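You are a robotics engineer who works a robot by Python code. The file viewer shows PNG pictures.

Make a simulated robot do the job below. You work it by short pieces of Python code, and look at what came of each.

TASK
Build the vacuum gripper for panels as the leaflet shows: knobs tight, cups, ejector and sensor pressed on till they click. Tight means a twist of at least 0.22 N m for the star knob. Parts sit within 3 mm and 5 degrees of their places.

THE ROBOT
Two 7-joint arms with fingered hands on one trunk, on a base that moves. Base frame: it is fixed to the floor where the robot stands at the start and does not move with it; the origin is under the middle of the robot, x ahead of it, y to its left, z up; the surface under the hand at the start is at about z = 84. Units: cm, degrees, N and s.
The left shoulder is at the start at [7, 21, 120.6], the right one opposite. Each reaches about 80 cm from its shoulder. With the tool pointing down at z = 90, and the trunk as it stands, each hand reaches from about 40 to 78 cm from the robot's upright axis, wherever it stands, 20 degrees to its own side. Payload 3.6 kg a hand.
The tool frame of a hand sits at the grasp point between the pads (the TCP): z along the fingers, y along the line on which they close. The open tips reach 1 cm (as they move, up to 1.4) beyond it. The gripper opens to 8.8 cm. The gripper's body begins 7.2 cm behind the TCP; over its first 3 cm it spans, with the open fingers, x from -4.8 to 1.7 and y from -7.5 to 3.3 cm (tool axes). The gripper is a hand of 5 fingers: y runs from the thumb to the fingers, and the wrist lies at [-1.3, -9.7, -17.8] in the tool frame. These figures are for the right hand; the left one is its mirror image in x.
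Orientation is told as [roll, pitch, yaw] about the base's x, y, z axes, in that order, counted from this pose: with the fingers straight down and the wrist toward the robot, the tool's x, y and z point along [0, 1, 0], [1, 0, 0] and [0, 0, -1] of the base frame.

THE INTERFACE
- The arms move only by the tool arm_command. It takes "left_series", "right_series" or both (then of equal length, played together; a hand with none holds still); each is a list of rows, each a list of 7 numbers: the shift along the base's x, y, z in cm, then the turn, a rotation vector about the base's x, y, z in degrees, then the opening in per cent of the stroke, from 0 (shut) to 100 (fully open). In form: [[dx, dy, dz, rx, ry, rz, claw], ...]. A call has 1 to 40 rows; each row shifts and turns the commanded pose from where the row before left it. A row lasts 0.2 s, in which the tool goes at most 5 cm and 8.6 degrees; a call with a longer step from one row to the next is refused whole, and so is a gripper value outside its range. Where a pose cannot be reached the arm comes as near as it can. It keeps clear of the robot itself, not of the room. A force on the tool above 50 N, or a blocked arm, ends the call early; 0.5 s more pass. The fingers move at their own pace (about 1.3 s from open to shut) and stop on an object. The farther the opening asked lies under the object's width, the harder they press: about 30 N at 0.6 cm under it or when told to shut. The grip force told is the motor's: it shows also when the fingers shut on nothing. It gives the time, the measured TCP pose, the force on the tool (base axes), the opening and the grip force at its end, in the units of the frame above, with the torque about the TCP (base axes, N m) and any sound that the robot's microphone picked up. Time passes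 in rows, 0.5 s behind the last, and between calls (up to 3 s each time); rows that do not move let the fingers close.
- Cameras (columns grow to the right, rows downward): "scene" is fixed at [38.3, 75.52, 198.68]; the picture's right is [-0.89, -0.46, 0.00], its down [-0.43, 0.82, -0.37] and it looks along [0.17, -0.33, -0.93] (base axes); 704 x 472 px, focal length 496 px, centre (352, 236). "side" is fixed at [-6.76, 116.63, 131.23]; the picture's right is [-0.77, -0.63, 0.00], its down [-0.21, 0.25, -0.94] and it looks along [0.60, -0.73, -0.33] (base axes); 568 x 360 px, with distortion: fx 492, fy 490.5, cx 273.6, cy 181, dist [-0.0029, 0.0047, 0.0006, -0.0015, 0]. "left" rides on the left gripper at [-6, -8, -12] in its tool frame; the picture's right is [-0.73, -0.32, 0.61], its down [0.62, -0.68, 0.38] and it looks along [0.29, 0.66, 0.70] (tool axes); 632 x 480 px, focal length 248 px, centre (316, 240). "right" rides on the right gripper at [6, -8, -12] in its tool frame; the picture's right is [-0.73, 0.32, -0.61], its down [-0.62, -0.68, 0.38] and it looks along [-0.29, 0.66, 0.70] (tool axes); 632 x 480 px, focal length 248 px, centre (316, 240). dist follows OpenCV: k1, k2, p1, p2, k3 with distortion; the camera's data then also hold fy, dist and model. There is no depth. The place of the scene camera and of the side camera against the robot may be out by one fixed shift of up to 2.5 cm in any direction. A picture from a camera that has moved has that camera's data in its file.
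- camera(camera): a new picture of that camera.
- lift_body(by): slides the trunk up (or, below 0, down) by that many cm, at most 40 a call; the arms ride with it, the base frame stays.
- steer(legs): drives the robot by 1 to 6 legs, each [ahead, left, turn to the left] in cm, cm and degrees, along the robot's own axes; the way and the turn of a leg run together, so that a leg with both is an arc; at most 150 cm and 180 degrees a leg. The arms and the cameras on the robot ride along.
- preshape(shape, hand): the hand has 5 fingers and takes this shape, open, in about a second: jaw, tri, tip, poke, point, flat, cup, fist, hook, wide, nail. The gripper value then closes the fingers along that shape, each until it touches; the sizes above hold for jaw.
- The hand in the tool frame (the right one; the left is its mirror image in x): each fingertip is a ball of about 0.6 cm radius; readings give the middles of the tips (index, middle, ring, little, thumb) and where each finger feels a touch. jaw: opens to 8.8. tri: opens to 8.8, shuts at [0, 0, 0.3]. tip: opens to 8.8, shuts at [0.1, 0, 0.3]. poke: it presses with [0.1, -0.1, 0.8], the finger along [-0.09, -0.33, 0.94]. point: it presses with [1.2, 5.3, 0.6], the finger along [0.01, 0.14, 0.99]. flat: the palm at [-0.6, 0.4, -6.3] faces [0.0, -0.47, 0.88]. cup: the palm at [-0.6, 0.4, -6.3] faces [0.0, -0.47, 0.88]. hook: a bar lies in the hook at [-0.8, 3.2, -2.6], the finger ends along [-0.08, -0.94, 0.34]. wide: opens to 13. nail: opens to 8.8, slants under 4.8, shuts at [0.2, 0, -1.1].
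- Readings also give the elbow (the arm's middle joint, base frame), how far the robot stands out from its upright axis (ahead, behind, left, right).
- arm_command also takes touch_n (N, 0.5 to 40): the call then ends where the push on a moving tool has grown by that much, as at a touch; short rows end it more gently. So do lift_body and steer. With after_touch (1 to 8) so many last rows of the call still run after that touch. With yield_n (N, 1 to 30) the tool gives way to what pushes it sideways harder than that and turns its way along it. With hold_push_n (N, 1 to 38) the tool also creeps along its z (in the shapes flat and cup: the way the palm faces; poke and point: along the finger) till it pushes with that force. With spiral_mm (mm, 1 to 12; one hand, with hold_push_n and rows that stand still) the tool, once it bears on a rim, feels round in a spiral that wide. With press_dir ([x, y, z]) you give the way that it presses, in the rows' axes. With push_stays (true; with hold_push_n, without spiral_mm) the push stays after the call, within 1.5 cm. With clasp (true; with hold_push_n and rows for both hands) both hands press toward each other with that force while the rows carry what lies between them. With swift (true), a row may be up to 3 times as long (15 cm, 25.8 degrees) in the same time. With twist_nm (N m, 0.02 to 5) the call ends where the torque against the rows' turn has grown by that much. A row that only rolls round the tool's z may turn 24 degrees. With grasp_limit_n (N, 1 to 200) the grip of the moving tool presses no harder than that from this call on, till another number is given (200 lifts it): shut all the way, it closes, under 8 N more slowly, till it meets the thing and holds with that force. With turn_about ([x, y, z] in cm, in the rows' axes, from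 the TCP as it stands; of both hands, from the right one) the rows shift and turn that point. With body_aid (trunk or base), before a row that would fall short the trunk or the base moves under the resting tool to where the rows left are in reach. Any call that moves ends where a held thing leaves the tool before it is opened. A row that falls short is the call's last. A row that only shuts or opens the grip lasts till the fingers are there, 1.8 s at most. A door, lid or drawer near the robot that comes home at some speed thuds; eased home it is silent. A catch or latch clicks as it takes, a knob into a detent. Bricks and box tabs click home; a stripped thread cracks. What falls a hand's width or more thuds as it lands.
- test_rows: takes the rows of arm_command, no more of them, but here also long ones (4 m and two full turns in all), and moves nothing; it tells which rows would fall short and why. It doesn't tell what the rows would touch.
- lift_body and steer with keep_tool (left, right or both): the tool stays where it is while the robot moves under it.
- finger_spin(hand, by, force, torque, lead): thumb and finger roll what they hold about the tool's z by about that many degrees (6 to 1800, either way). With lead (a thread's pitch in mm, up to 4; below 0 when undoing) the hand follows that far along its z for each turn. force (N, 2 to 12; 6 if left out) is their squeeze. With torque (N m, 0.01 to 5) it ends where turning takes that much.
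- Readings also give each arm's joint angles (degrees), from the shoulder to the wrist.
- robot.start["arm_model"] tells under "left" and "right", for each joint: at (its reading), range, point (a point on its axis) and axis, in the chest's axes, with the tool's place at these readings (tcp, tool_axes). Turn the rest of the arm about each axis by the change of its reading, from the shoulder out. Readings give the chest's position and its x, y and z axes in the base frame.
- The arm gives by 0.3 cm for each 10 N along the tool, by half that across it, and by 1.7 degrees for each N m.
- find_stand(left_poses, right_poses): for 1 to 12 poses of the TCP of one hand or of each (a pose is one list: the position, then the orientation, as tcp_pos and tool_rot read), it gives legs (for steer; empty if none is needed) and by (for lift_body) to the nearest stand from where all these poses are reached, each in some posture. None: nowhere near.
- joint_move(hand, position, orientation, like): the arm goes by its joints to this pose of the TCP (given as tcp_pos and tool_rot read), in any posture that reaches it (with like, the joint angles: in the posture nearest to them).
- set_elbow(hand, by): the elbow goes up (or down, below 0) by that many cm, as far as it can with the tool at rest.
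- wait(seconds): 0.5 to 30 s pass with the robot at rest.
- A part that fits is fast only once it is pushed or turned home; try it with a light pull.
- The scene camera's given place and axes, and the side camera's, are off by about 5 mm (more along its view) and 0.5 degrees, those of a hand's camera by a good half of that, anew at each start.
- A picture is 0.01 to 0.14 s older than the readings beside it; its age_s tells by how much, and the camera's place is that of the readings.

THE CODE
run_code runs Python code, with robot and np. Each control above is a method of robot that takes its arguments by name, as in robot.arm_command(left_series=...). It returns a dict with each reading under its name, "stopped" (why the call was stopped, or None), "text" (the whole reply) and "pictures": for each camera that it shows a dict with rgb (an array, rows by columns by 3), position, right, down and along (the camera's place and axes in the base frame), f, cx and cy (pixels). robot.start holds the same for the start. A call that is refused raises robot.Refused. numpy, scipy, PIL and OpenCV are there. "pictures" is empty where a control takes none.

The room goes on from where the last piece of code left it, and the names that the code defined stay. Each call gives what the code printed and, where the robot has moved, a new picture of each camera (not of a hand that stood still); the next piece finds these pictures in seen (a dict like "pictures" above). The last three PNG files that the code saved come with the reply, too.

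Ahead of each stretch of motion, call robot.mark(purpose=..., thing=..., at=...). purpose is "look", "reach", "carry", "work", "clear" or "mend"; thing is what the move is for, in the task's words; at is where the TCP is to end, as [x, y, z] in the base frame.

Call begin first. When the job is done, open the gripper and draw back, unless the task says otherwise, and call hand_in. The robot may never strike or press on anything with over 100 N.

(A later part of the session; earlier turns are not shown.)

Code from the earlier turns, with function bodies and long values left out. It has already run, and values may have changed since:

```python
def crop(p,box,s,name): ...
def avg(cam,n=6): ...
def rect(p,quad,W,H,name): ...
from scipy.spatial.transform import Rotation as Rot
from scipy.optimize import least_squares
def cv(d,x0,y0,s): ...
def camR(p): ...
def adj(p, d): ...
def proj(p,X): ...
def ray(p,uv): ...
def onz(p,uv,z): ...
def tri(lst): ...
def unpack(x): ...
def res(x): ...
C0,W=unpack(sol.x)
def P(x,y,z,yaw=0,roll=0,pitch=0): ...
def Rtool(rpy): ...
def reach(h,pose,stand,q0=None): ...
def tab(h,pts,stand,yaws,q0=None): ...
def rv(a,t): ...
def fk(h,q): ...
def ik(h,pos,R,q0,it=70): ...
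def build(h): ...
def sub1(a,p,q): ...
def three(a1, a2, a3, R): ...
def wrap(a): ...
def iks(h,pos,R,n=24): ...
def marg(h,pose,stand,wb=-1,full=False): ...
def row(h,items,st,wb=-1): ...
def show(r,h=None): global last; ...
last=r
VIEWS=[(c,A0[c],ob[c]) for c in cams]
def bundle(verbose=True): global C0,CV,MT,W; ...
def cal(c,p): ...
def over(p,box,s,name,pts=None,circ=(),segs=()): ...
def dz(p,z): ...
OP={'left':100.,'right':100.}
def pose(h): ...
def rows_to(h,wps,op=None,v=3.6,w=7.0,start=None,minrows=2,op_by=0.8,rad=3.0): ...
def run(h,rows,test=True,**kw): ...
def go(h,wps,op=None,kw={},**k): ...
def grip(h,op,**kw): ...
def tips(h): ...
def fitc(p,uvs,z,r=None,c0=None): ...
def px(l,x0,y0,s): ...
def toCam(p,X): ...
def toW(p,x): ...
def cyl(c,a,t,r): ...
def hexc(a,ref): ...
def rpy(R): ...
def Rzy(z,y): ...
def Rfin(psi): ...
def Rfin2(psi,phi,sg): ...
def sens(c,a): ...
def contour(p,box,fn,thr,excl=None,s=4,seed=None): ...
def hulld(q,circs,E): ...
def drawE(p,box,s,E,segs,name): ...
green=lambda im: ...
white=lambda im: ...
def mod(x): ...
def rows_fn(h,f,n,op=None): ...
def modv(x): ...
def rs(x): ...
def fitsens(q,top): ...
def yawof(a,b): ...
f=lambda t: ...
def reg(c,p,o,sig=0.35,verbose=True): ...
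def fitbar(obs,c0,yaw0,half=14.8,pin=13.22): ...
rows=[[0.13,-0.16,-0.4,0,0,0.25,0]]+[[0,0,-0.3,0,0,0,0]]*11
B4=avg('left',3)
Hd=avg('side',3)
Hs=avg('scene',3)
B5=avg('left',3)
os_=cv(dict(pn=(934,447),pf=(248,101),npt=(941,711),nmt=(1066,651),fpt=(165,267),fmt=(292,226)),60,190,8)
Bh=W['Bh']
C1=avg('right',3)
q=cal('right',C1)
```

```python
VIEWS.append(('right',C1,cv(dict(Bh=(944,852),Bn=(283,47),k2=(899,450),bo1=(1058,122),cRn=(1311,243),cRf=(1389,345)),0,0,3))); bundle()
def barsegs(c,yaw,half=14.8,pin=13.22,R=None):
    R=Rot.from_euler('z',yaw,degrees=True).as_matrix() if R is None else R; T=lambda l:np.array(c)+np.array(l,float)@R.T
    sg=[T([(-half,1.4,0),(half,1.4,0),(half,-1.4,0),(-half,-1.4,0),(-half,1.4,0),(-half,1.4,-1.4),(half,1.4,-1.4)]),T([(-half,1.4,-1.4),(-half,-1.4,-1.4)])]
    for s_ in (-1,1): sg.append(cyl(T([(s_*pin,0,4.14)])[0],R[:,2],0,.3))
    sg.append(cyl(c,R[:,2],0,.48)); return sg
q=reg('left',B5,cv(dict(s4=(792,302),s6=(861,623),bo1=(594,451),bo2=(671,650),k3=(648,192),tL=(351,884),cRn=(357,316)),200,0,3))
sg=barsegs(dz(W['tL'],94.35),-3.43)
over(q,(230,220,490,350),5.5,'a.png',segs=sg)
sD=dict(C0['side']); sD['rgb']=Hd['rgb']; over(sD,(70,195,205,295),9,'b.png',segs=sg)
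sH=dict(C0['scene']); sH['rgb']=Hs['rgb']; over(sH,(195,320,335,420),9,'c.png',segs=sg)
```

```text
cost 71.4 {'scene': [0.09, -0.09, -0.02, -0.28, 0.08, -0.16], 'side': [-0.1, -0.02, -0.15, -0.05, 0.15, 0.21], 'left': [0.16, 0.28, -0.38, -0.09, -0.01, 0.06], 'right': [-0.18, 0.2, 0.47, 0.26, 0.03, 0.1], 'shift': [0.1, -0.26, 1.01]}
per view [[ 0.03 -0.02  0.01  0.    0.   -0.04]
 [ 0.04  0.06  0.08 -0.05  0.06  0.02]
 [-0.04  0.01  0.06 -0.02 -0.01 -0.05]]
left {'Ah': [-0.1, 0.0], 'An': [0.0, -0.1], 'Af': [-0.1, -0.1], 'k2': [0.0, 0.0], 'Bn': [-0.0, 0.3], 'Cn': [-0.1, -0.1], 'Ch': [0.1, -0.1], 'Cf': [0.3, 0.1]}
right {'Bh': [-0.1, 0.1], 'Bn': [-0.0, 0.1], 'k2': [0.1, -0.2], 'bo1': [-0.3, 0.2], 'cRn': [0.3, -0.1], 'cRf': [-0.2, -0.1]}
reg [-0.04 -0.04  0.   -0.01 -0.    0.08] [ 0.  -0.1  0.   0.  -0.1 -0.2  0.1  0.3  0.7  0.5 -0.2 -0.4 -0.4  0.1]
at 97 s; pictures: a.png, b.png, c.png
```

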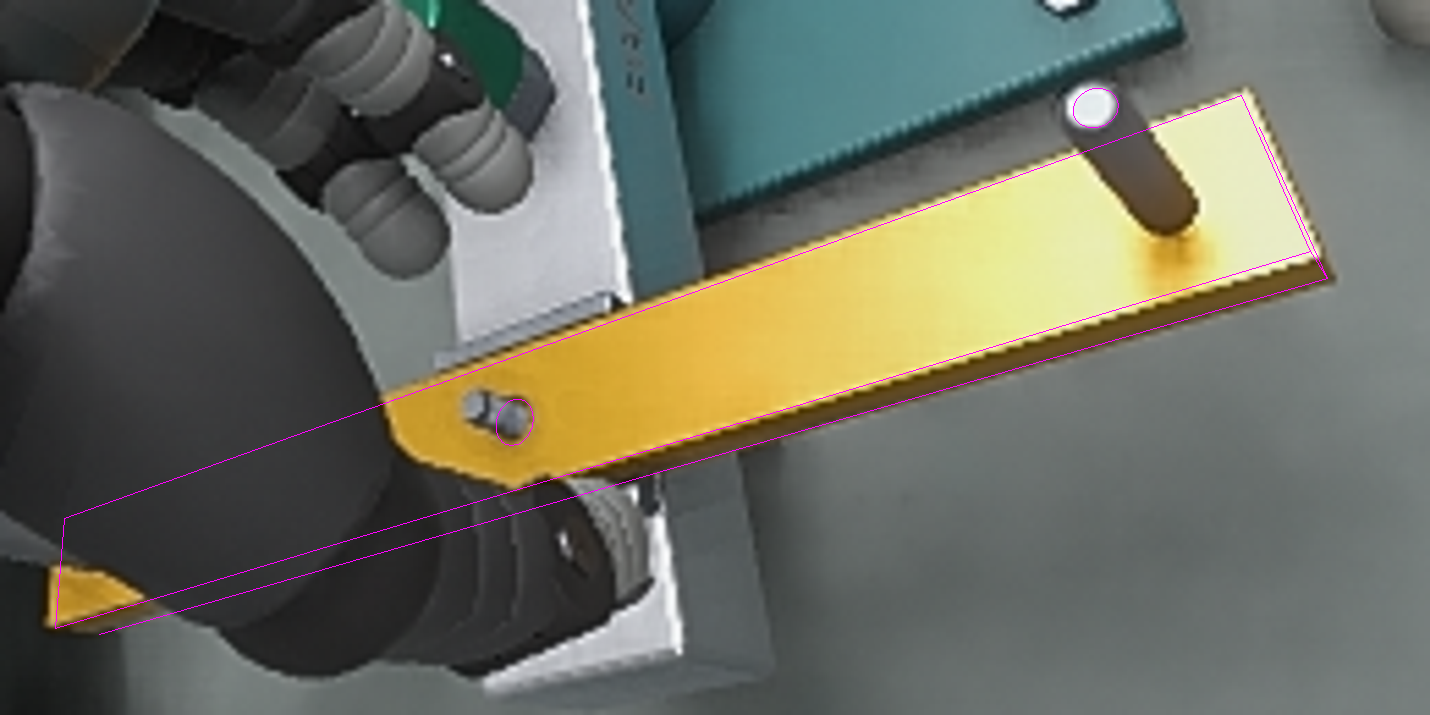

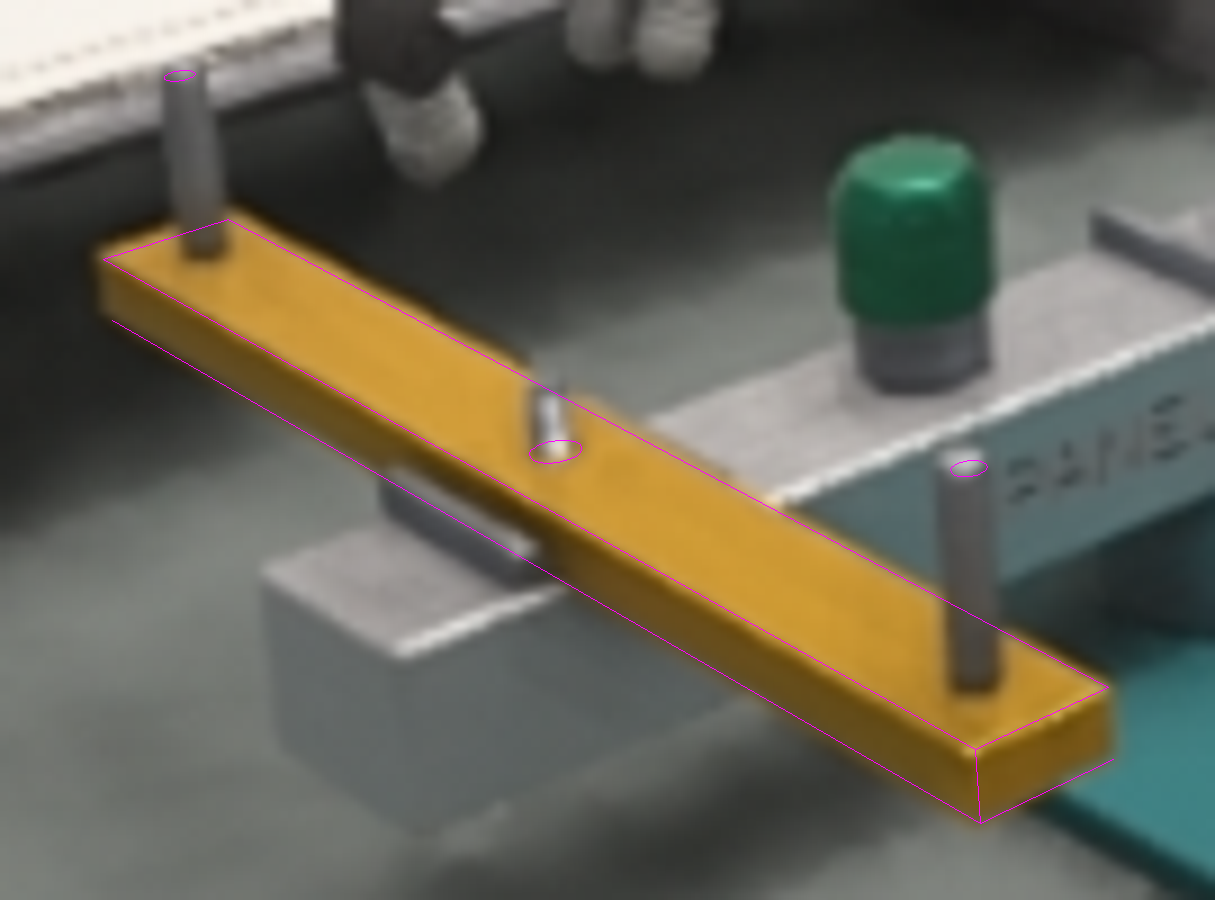

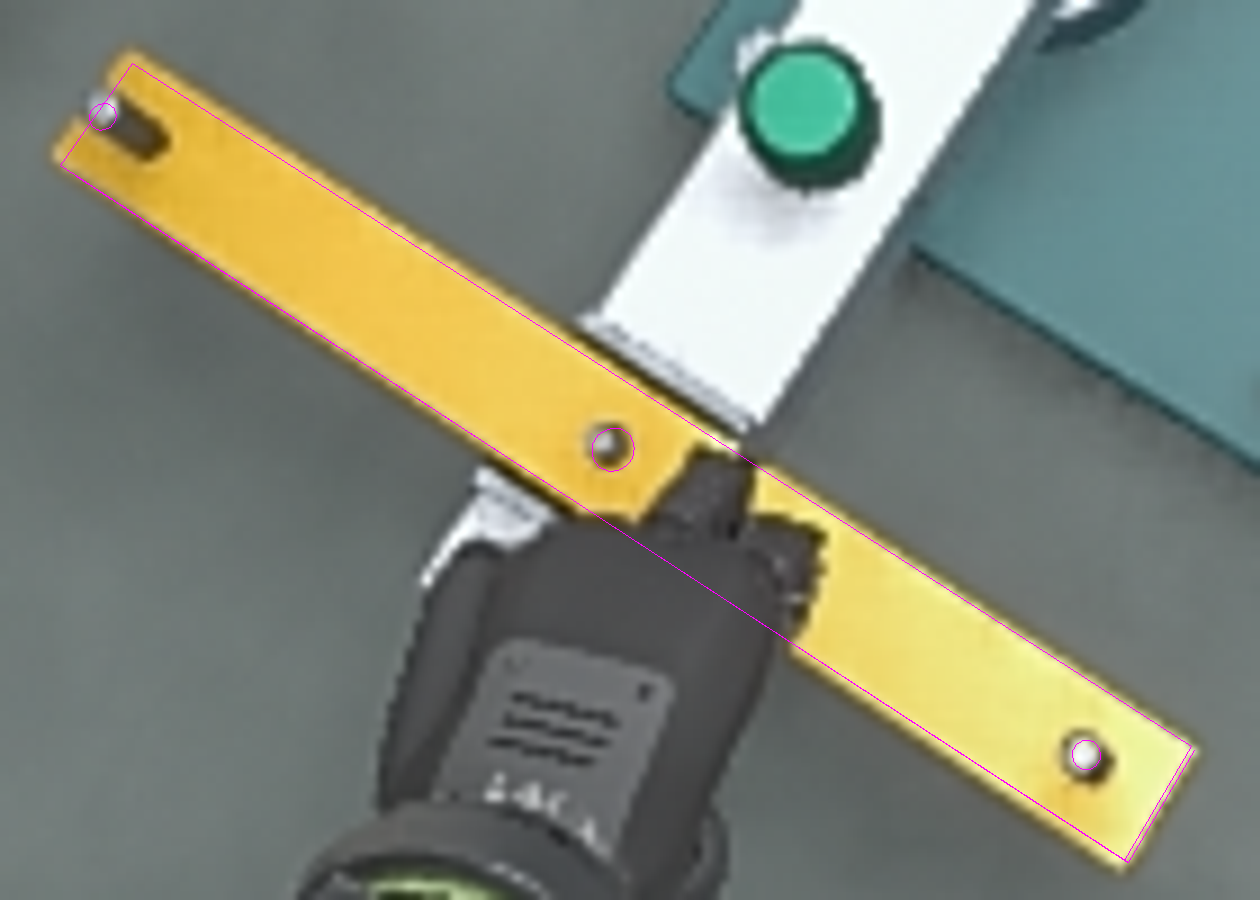

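```python
def fitbar(obs,c0,yaw0,half=14.95,pin=13.22,w=1.5):
    M=dict(h=(0,0,0),pn=(-pin,0,4.14),pf=(pin,0,4.14),npt=(-half,w,0),npb=(-half,w,-1.4),nmt=(-half,-w,0),nmb=(-half,-w,-1.4),fpt=(half,w,0),fpb=(half,w,-1.4),fmt=(half,-w,0),fmb=(half,-w,-1.4))
    def rs(x):
        R=Rot.from_euler('xyz',x[3:],degrees=True).as_matrix()
        return np.concatenate([(proj(q,x[:3]+R@M[k])-o[k])*(2 if k=='h' else 1) for q,o in obs for k in o])
    s=least_squares(rs,np.r_[c0,0,0,yaw0],loss='soft_l1'); x=s.x; R=Rot.from_euler('xyz',x[3:],degrees=True).as_matrix()
    print('bar',x,'hole bottom',x[:3]+R@[0,0,-1.4],'res',np.round(s.fun,1)); return x,x[:3]+R@[0,0,-1.4]
fitbar([(CV[-1],cv(dict(h=(944,852),pn=(283,47),nmt=(49,274),nmb=(74,355),fmt=(1375,1252),fmb=(1322,1246),fpt=(1368,1128)),0,0,3))],W['Bh'],-4.9)
run('right',[[0,0.1,-0.1,0,0,0,52]],test=False) if False else None
grip('right',0,grasp_limit_n=14); tips('right')
tR=W['tR']; robot.mark(purpose='carry',thing='second yellow arm',at=[tR[0],tR[1],94.7])
p,_=pose('right')
go('right',[p+[0,0,4],(54.5,21,97.5,85.5),(tR[0],tR[1]-1,100.3,86.6),(tR[0],tR[1],97.9,86.6)],v=2.8); tips('right')
C3=avg('right',3); q=cal('right',C3); Hd=avg('side',4)
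over(q,(0,0,482,440),3,'a.png',pts={k:W[k] for k in ['tR','tM','cRf','cRn','bo1','bo2','s4']})
crop(Hd,(200,150,360,250),8,'b.png')
```

```text
bar [53.01 10.88 85.4   0.31 -0.08 -4.8 ] hole bottom [53.01 10.88 84.  ] res [ 0.5 -0.5 -0.1  1.9 -0.1 -0.3 -0.3 -0.5 -0.   0.6 -0.7  0.5  0.4 -0.9]
t 98.8 stopped: None
  right [52.87, 10.69, 85.21] [0.0, 0.2, 85.2] F [0.6, 0.2, -0.3] T [-0.01, 0.0, -0.01] w 2.29 g 14.1 q [64.4, 62.3, -100.0, 79.9, 129.1, -48.2, -93.7]
  > right joints allow a turn about the tool's z of: [30.0, -110.0]
  tips [[0.64, 1.82, 0.41], [-0.64, 1.8, 0.39], [-2.1, -0.61, -5.07], [-2.99, -0.66, -5.58], [-0.01, -1.97, 0.32]] [('right_touch', [[0.67, 1.45, 0.38], [-0.69, 1.39, 0.5], None, None, [0.03, -1.59, 0.41]])]
t 103.4 stopped: None
  right [58.05, 39.27, 97.9] [0.1, -0.4, 86.6] F [-0.2, 0.7, -3.2] T [-0.02, 0.02, -0.03] w 2.21 g 14.3 q [84.6, 33.1, -103.7, 91.6, 109.1, -41.6, -40.4]
  > right joints allow a turn about the tool's z of: [10.0, -60.0]
  tips [[0.64, 1.82, 0.41], [-0.65, 1.72, 0.38], [-2.05, -0.36, -5.42], [-3.11, -0.39, -5.88], [0.05, -1.97, 0.3]] [('right_touch', [[0.8, 1.36, 0.4], [-0.77, 1.36, 0.38], None, None, [0.04, -1.6, 0.25]])]
at 103 s; pictures: scene, right, side, a.png, b.png
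```

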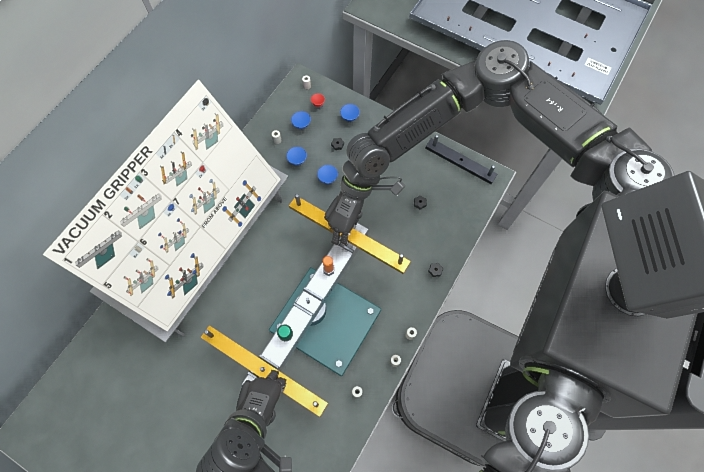

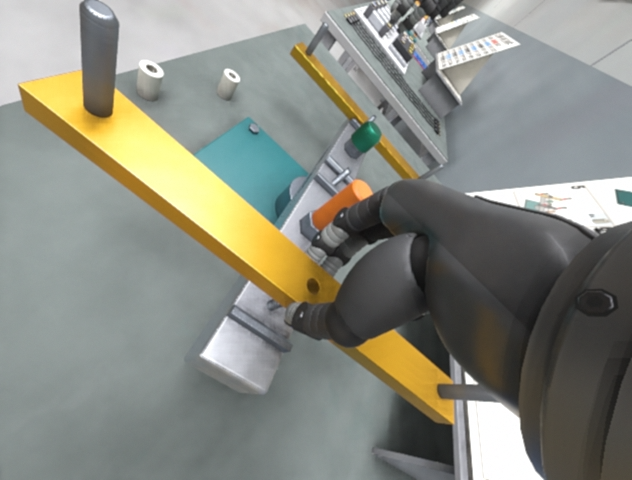

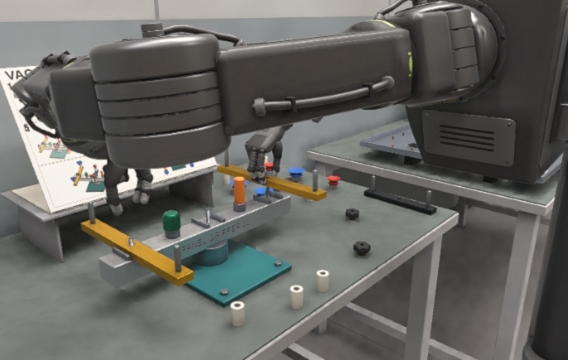

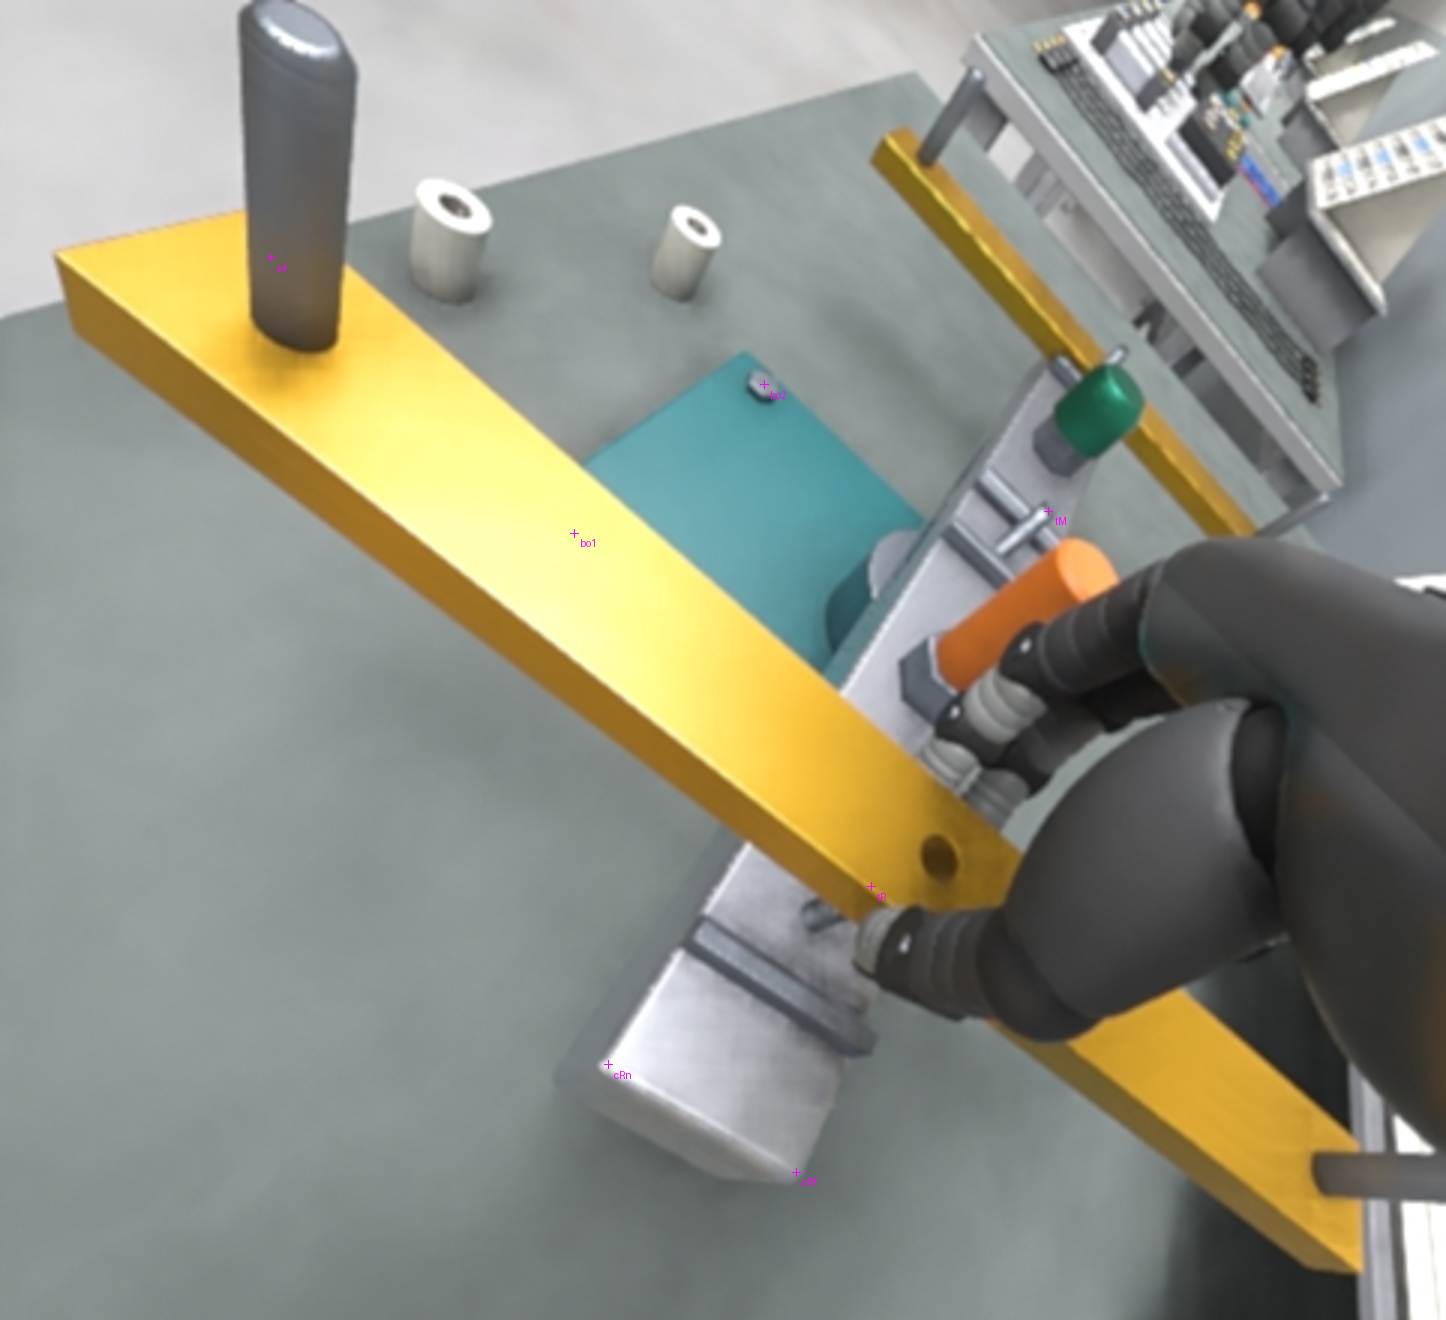

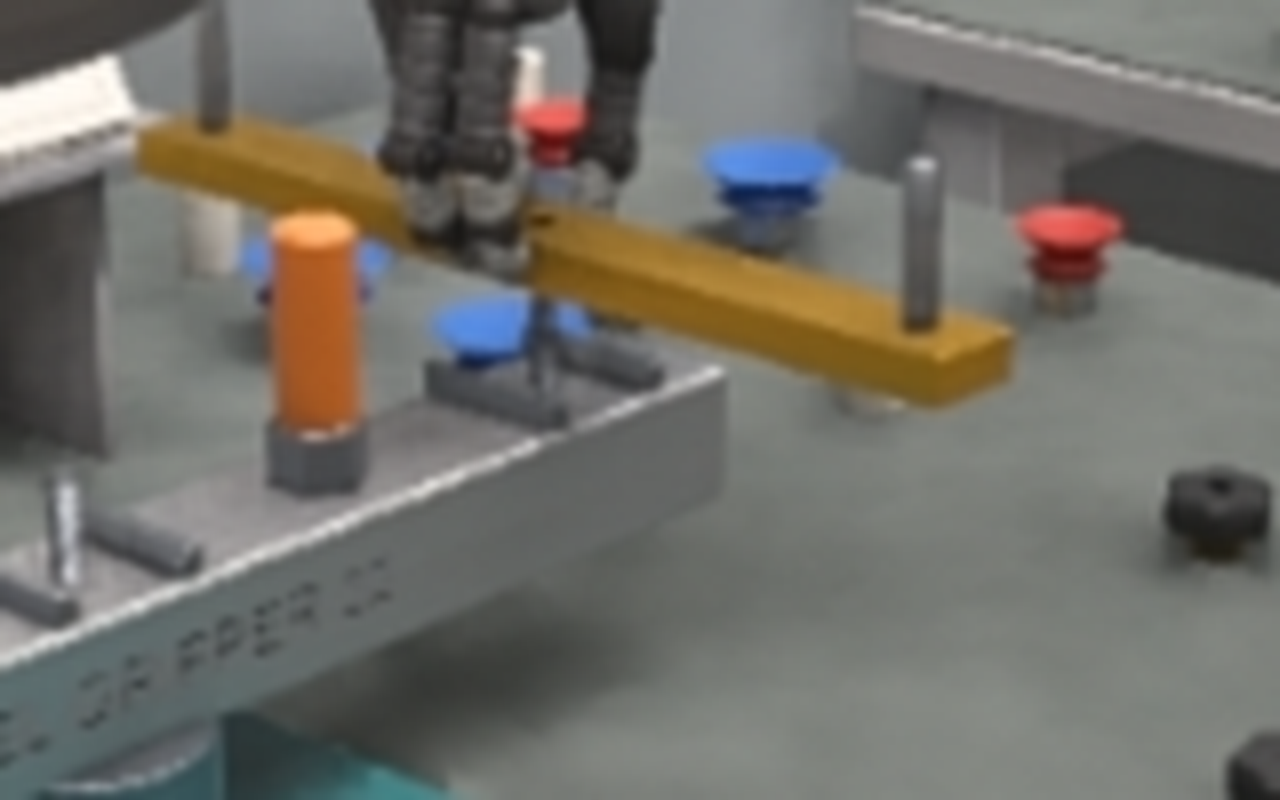

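```python
for k in 'LMR': W['b'+k]=dz(W['t'+k],92.95)
q=reg('right',C3,cv(dict(cRn=(604,1066),tM=(1046,511),bo2=(763,384),s6=(695,226),tL=(1124,350),bR=(817,915)),0,0,3))
oh=cv(dict(h=(939,858),pn=(298,30),nmt=(55,255),nmb=(77,336),fmt=(1361,1273),fmb=(1312,1268)),0,0,3)
os_=cv(dict(h=(541,218),pn=(924,162),npt=(935,360),nmt=(1014,331),fpt=(136,130)),200,150,8)
fitbar([(q,oh)],[58,39.2,98.1],-3.4); x,hb=fitbar([(q,oh),(C0['side'],os_)],[58,39.2,98.1],-3.4); print(W['tR'])
```

```text
reg [ 0.04 -0.01  0.07 -0.03  0.01  0.01] [ 0.2  0.2  0.7 -0.1 -0.  -0.   0.4  0.  -1.1  0.1 -2.2 -0.3]
bar [57.94 39.21 98.06  0.68  0.91 -4.67] hole bottom [57.92 39.23 96.66] res [ 0.4 -0.4 -0.2  3.1 -0.1 -0.5 -0.2 -0.4  0.9  0.7 -1.3 -0.2]
bar [57.94 39.21 98.06  0.68  0.93 -4.67] hole bottom [57.92 39.23 96.66] res [ 0.3 -0.4 -0.2  3.2 -0.1 -0.5 -0.2 -0.4  0.7  0.6 -1.4 -0.3 -0.4 -0.1 -0.1  0.7  0.1 -0.3 -0.2 -0.4  0.3 -0.7]
[57.87 39.15 95.62]
at 103 s; pictures: none, as the robot has not moved
```

```python
rows=[[-0.03,-0.07,-0.4,0,-0.5,1.2,0]]+[[0,0,-0.3,0,0,0,0]]*11
run('right',rows,touch_n=4); tips('right')
C4=avg('right',3); crop(C4,(200,200,420,400),5,'a.png')
```

```text
t 106.4 stopped: stopped in row 12 (right hand): the force on the tool changed by as much as was asked; the commanded pose now lies on the row's line, as far along as the tool got
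  right [58.06, 39.19, 94.94] [-0.5, -0.2, 87.6] F [0.8, 0.2, -3.1] T [0.03, 0.01, 0.0] w 2.24 g 14.4 q [80.7, 32.0, -103.6, 89.1, 107.5, -40.4, -43.4]
  > right joints allow a turn about the tool's z of: [10.0, -70.0]
  > stopped in row 12 (right hand): the force on the tool changed by as much as was asked; the commanded pose now lies on the row's line, as far along as the tool got
  tips [[0.84, 1.72, 0.38], [-0.72, 1.68, 0.34], [-2.05, -0.36, -5.42], [-3.11, -0.39, -5.88], [0.16, -2.01, 0.23]] [('right_touch', [[0.82, 1.43, 0.45], [-0.71, 1.41, 0.28], None, None, [0.09, -1.55, 0.21]])]
at 106 s; pictures: scene, right, side, a.png
```

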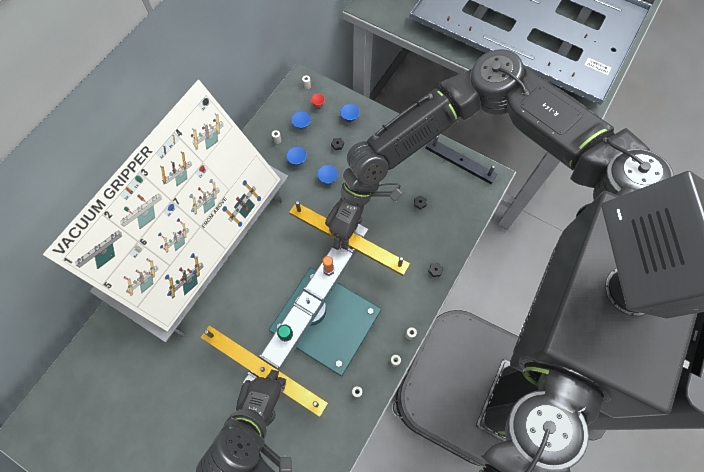

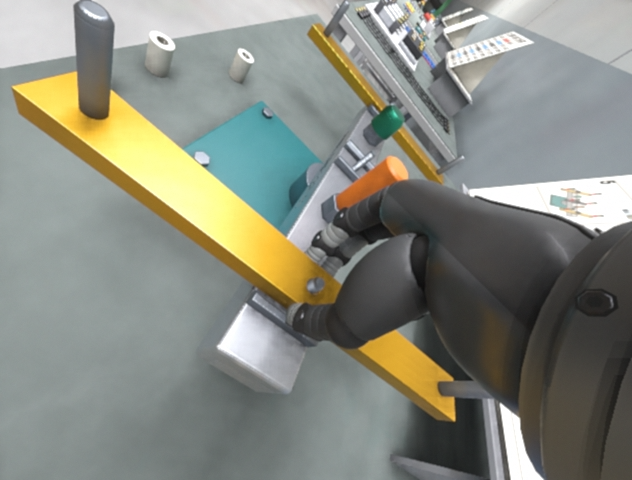

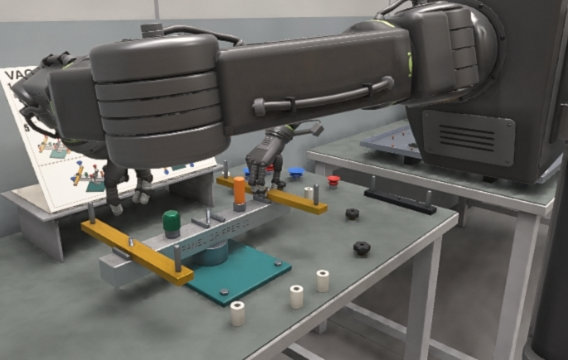

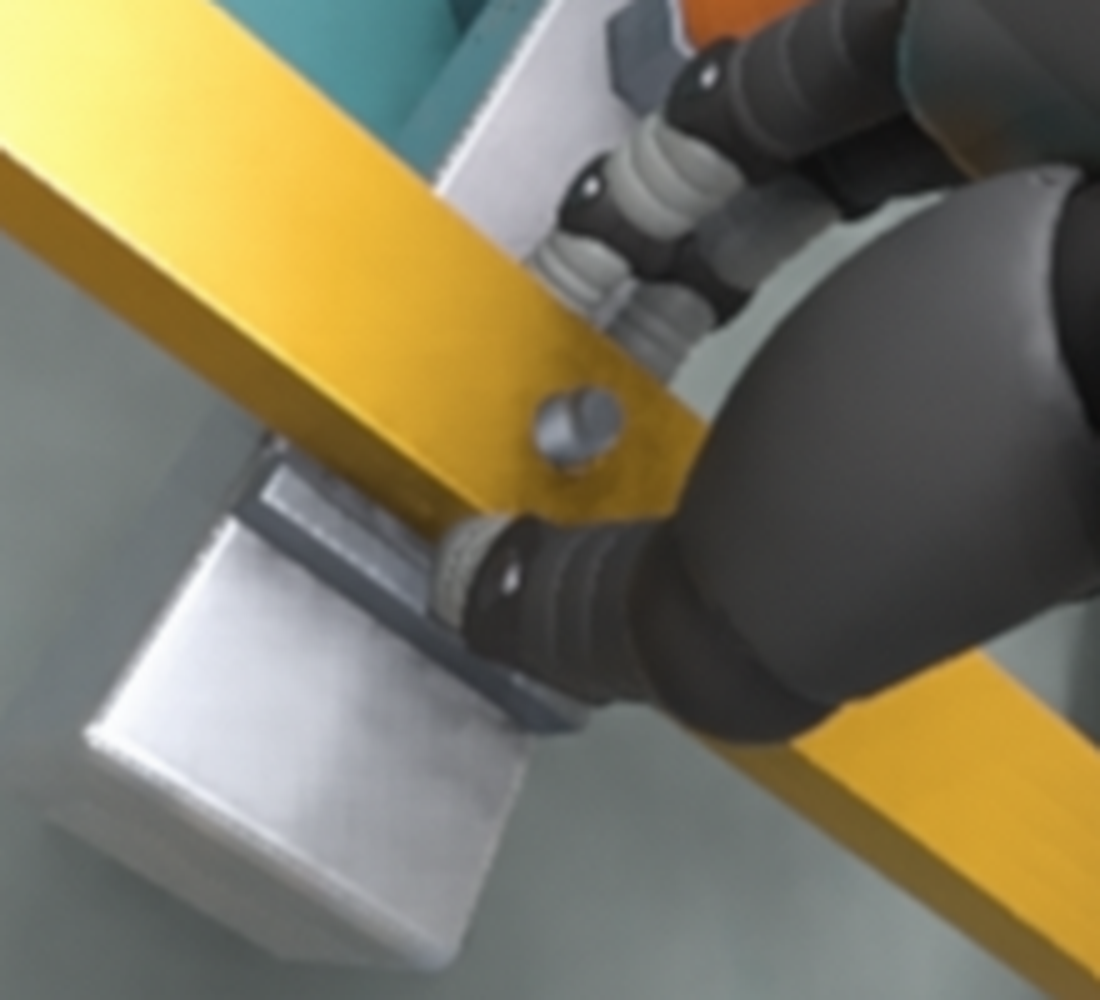

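```python
robot.mark(purpose='clear',thing='second yellow arm',at=[57,37,99])
run('right',[[0,0,0,0,0,0,28],[0,0,0,0,0,0,34],[0,0,0,0,0,0,42]],test=False)
Ch=W['Ch']; robot.mark(purpose='reach',thing='black arm',at=[Ch[0],Ch[1],85.2])
go('right',[(58,39,100),(Ch[0]+.5,Ch[1]+1.5,95,84.9),(Ch[0],Ch[1],89.5,84.9),(Ch[0],Ch[1],85.2,84.9)],op=54)
C5=avg('right',3); q=cal('right',C5); Hd=avg('side',3)
over(q,(60,0,500,400),3,'a.png',pts={k:W[k] for k in ['Ch','Cn','Cf','k2','k3']})
sD=dict(C0['side']); sD['rgb']=Hd['rgb']; over(sD,(205,160,340,230),9,'b.png',segs=barsegs(dz(W['tR'],94.4),-3.43))
```

```text
t 108.1 stopped: None
  right [58.05, 39.18, 94.93] [-0.5, -0.1, 87.6] F [0.7, -1.0, -0.5] T [0.0, 0.02, 0.0] w 3.63 g 0.0 q [80.7, 32.1, -103.6, 89.1, 107.5, -40.4, -43.5]
  > right joints allow a turn about the tool's z of: [10.0, -70.0]
t 112.9 stopped: None
  right [43.72, 2.37, 85.18] [0.2, -0.2, 84.8] F [-0.5, 0.5, 0.2] T [0.01, -0.03, -0.04] w 4.61 g 0.0 q [64.9, 78.1, -108.5, 86.4, 137.7, -48.3, -110.0]
  > right joints allow a turn about the tool's z of: [40.0, -120.0]
at 113 s; pictures: scene, right, side, a.png, b.png
```

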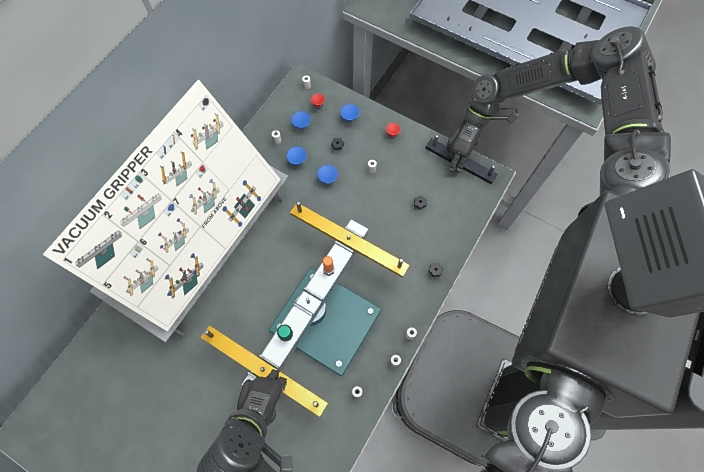

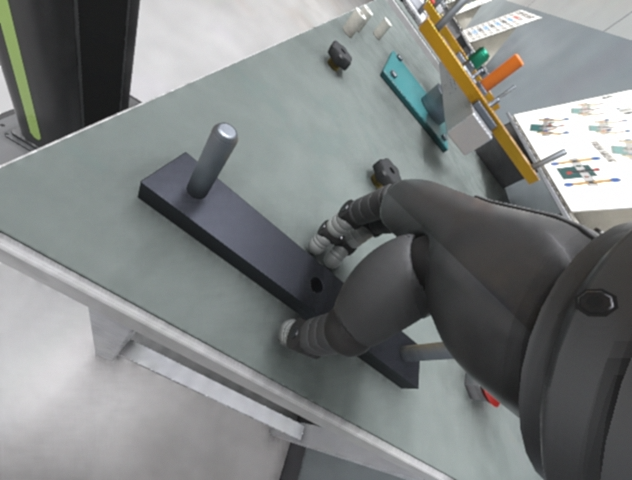

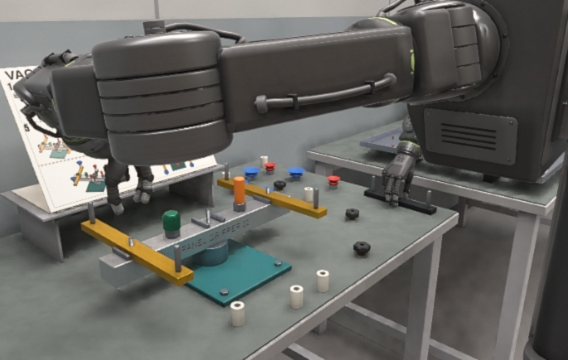

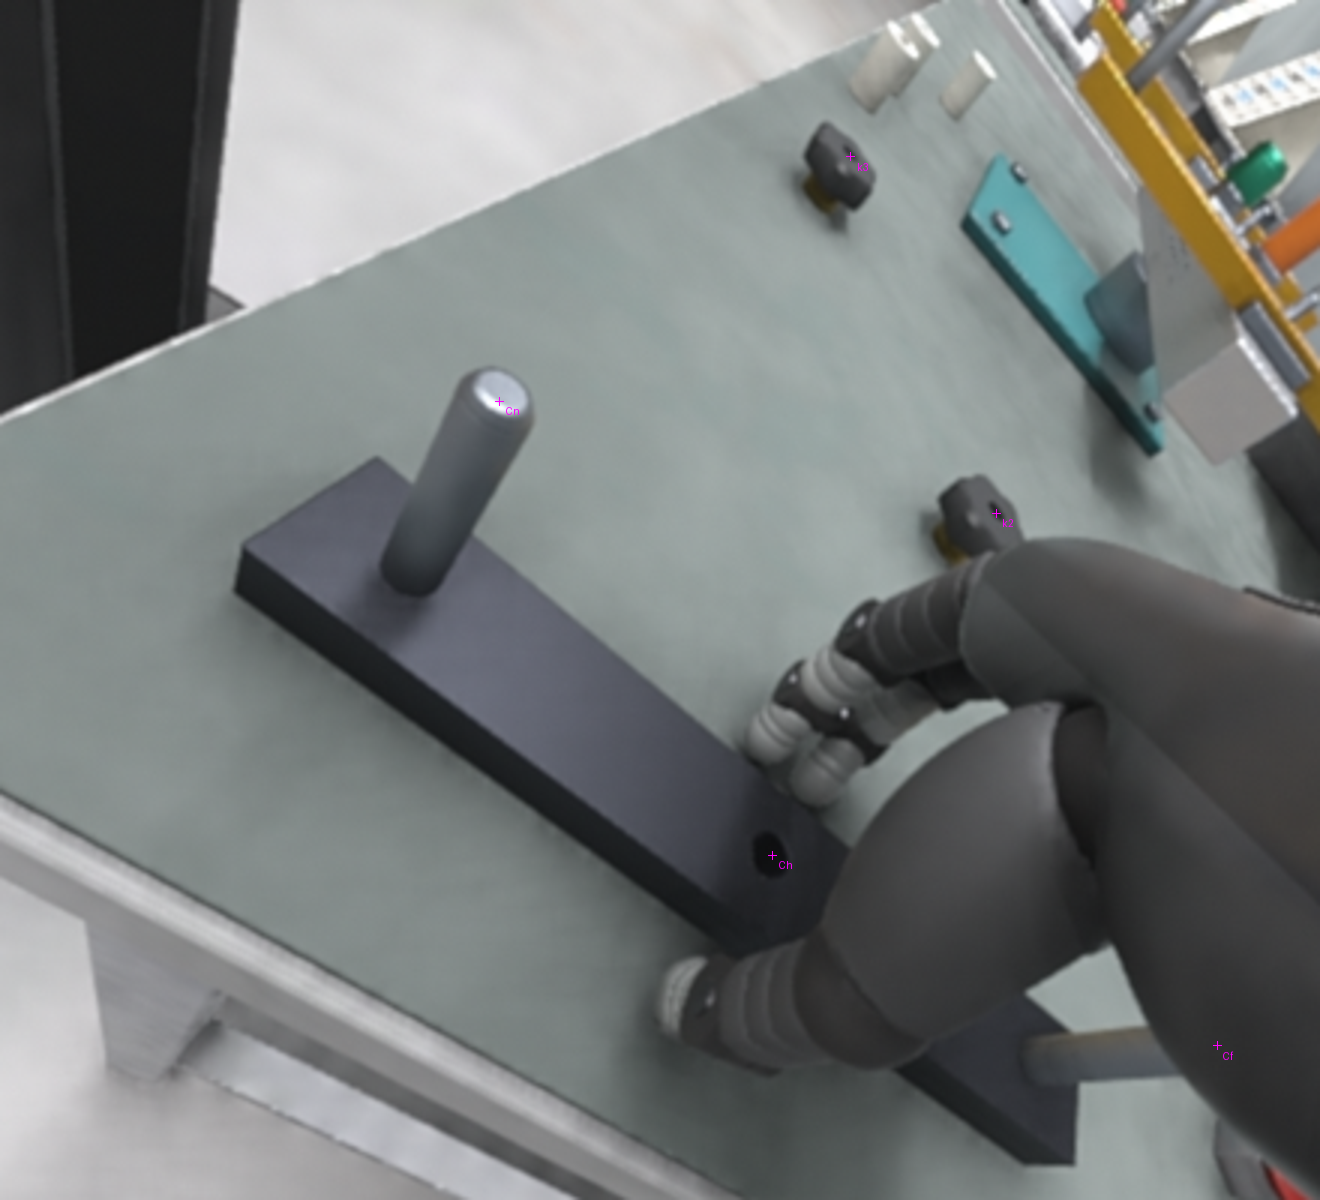

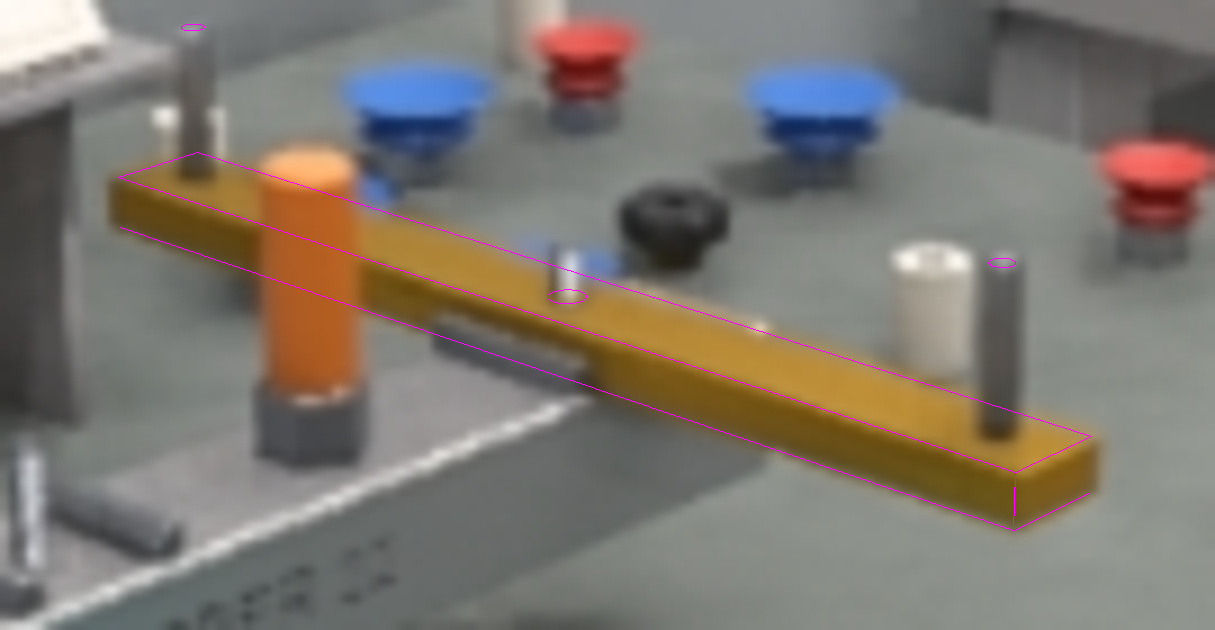

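```python
VIEWS.append(('right',C5,cv(dict(Ch=(770,855),Cn=(501,392),k2=(997,511),k3=(851,157),bo1=(1004,220),cRn=(1239,337),cRf=(1296,414)),60,0,3))); bundle(False)
fitbar([(CV[-1],cv(dict(h=(770,855),pn=(501,392),nmt=(242,544),nmb=(235,592),npt=(377,457),fmt=(1076,1165),fmb=(1026,1163)),60,0,3))],W['Ch'],-5,half=9.9,pin=8.2)
grip('right',0,grasp_limit_n=12); tips('right')
tM=W['tM']; robot.mark(purpose='carry',thing='black arm',at=[tM[0],tM[1],94.8])
p,_=pose('right')
go('right',[p+[0,0,4],(50,27,103.3,85.5),(tM[0]-.3,tM[1],103.5,86.6),(tM[0],tM[1],97.9,86.6)],v=3.2,rad=2.2); tips('right')
C6=avg('right',3); q=cal('right',C6); Hd=avg('side',4)
over(q,(60,0,500,480),3,'a.png',pts={k:W[k] for k in ['tL','bM','cLn','bo1','bo2','s6']})
crop(Hd,(140,170,300,270),8,'b.png')
```

```text
bar [43.76  2.46 85.42 -1.09  0.02 -5.19] hole bottom [43.75  2.44 84.02] res [ 0.2 -1.  -0.   0.2  0.2  0.1 -1.3  0.8  0.8 -0.3  0.3  0.  -0.9  0.7]
t 114.8 stopped: None
  right [43.74, 2.39, 85.15] [0.2, -0.2, 84.8] F [0.9, -0.5, -0.1] T [0.0, 0.01, -0.03] w 2.28 g 12.1 q [64.9, 78.1, -108.5, 86.4, 137.7, -48.3, -110.0]
  > right joints allow a turn about the tool's z of: [40.0, -120.0]
  tips [[0.8, 1.7, 0.31], [-0.71, 1.6, 0.4], [-2.08, -0.58, -5.14], [-3.05, -0.67, -5.49], [0.01, -2.04, 0.27]] [('right_touch', [[0.84, 1.31, 0.3], [-0.71, 1.31, 0.4], None, None, [0.07, -1.7, 0.3]])]
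t 121.2 stopped: None
  right [59.0, 56.07, 97.96] [-0.3, 0.1, 86.5] F [-0.1, -0.2, -2.9] T [0.05, -0.03, 0.0] w 2.22 g 12.0 q [80.8, 4.6, -99.3, 69.7, 101.7, -43.3, -28.9]
  > right joints allow a turn about the tool's z of: [10.0, -40.0]
  tips [[0.8, 1.7, 0.31], [-0.71, 1.6, 0.4], [-2.1, -0.55, -5.44], [-3.08, -0.45, -5.86], [0.01, -2.04, 0.27]] [('right_touch', [[0.84, 1.27, 0.29], [-0.61, 1.32, 0.46], None, None, [0.02, -1.7, 0.24]])]
at 121 s; pictures: scene, right, side, a.png, b.png
```

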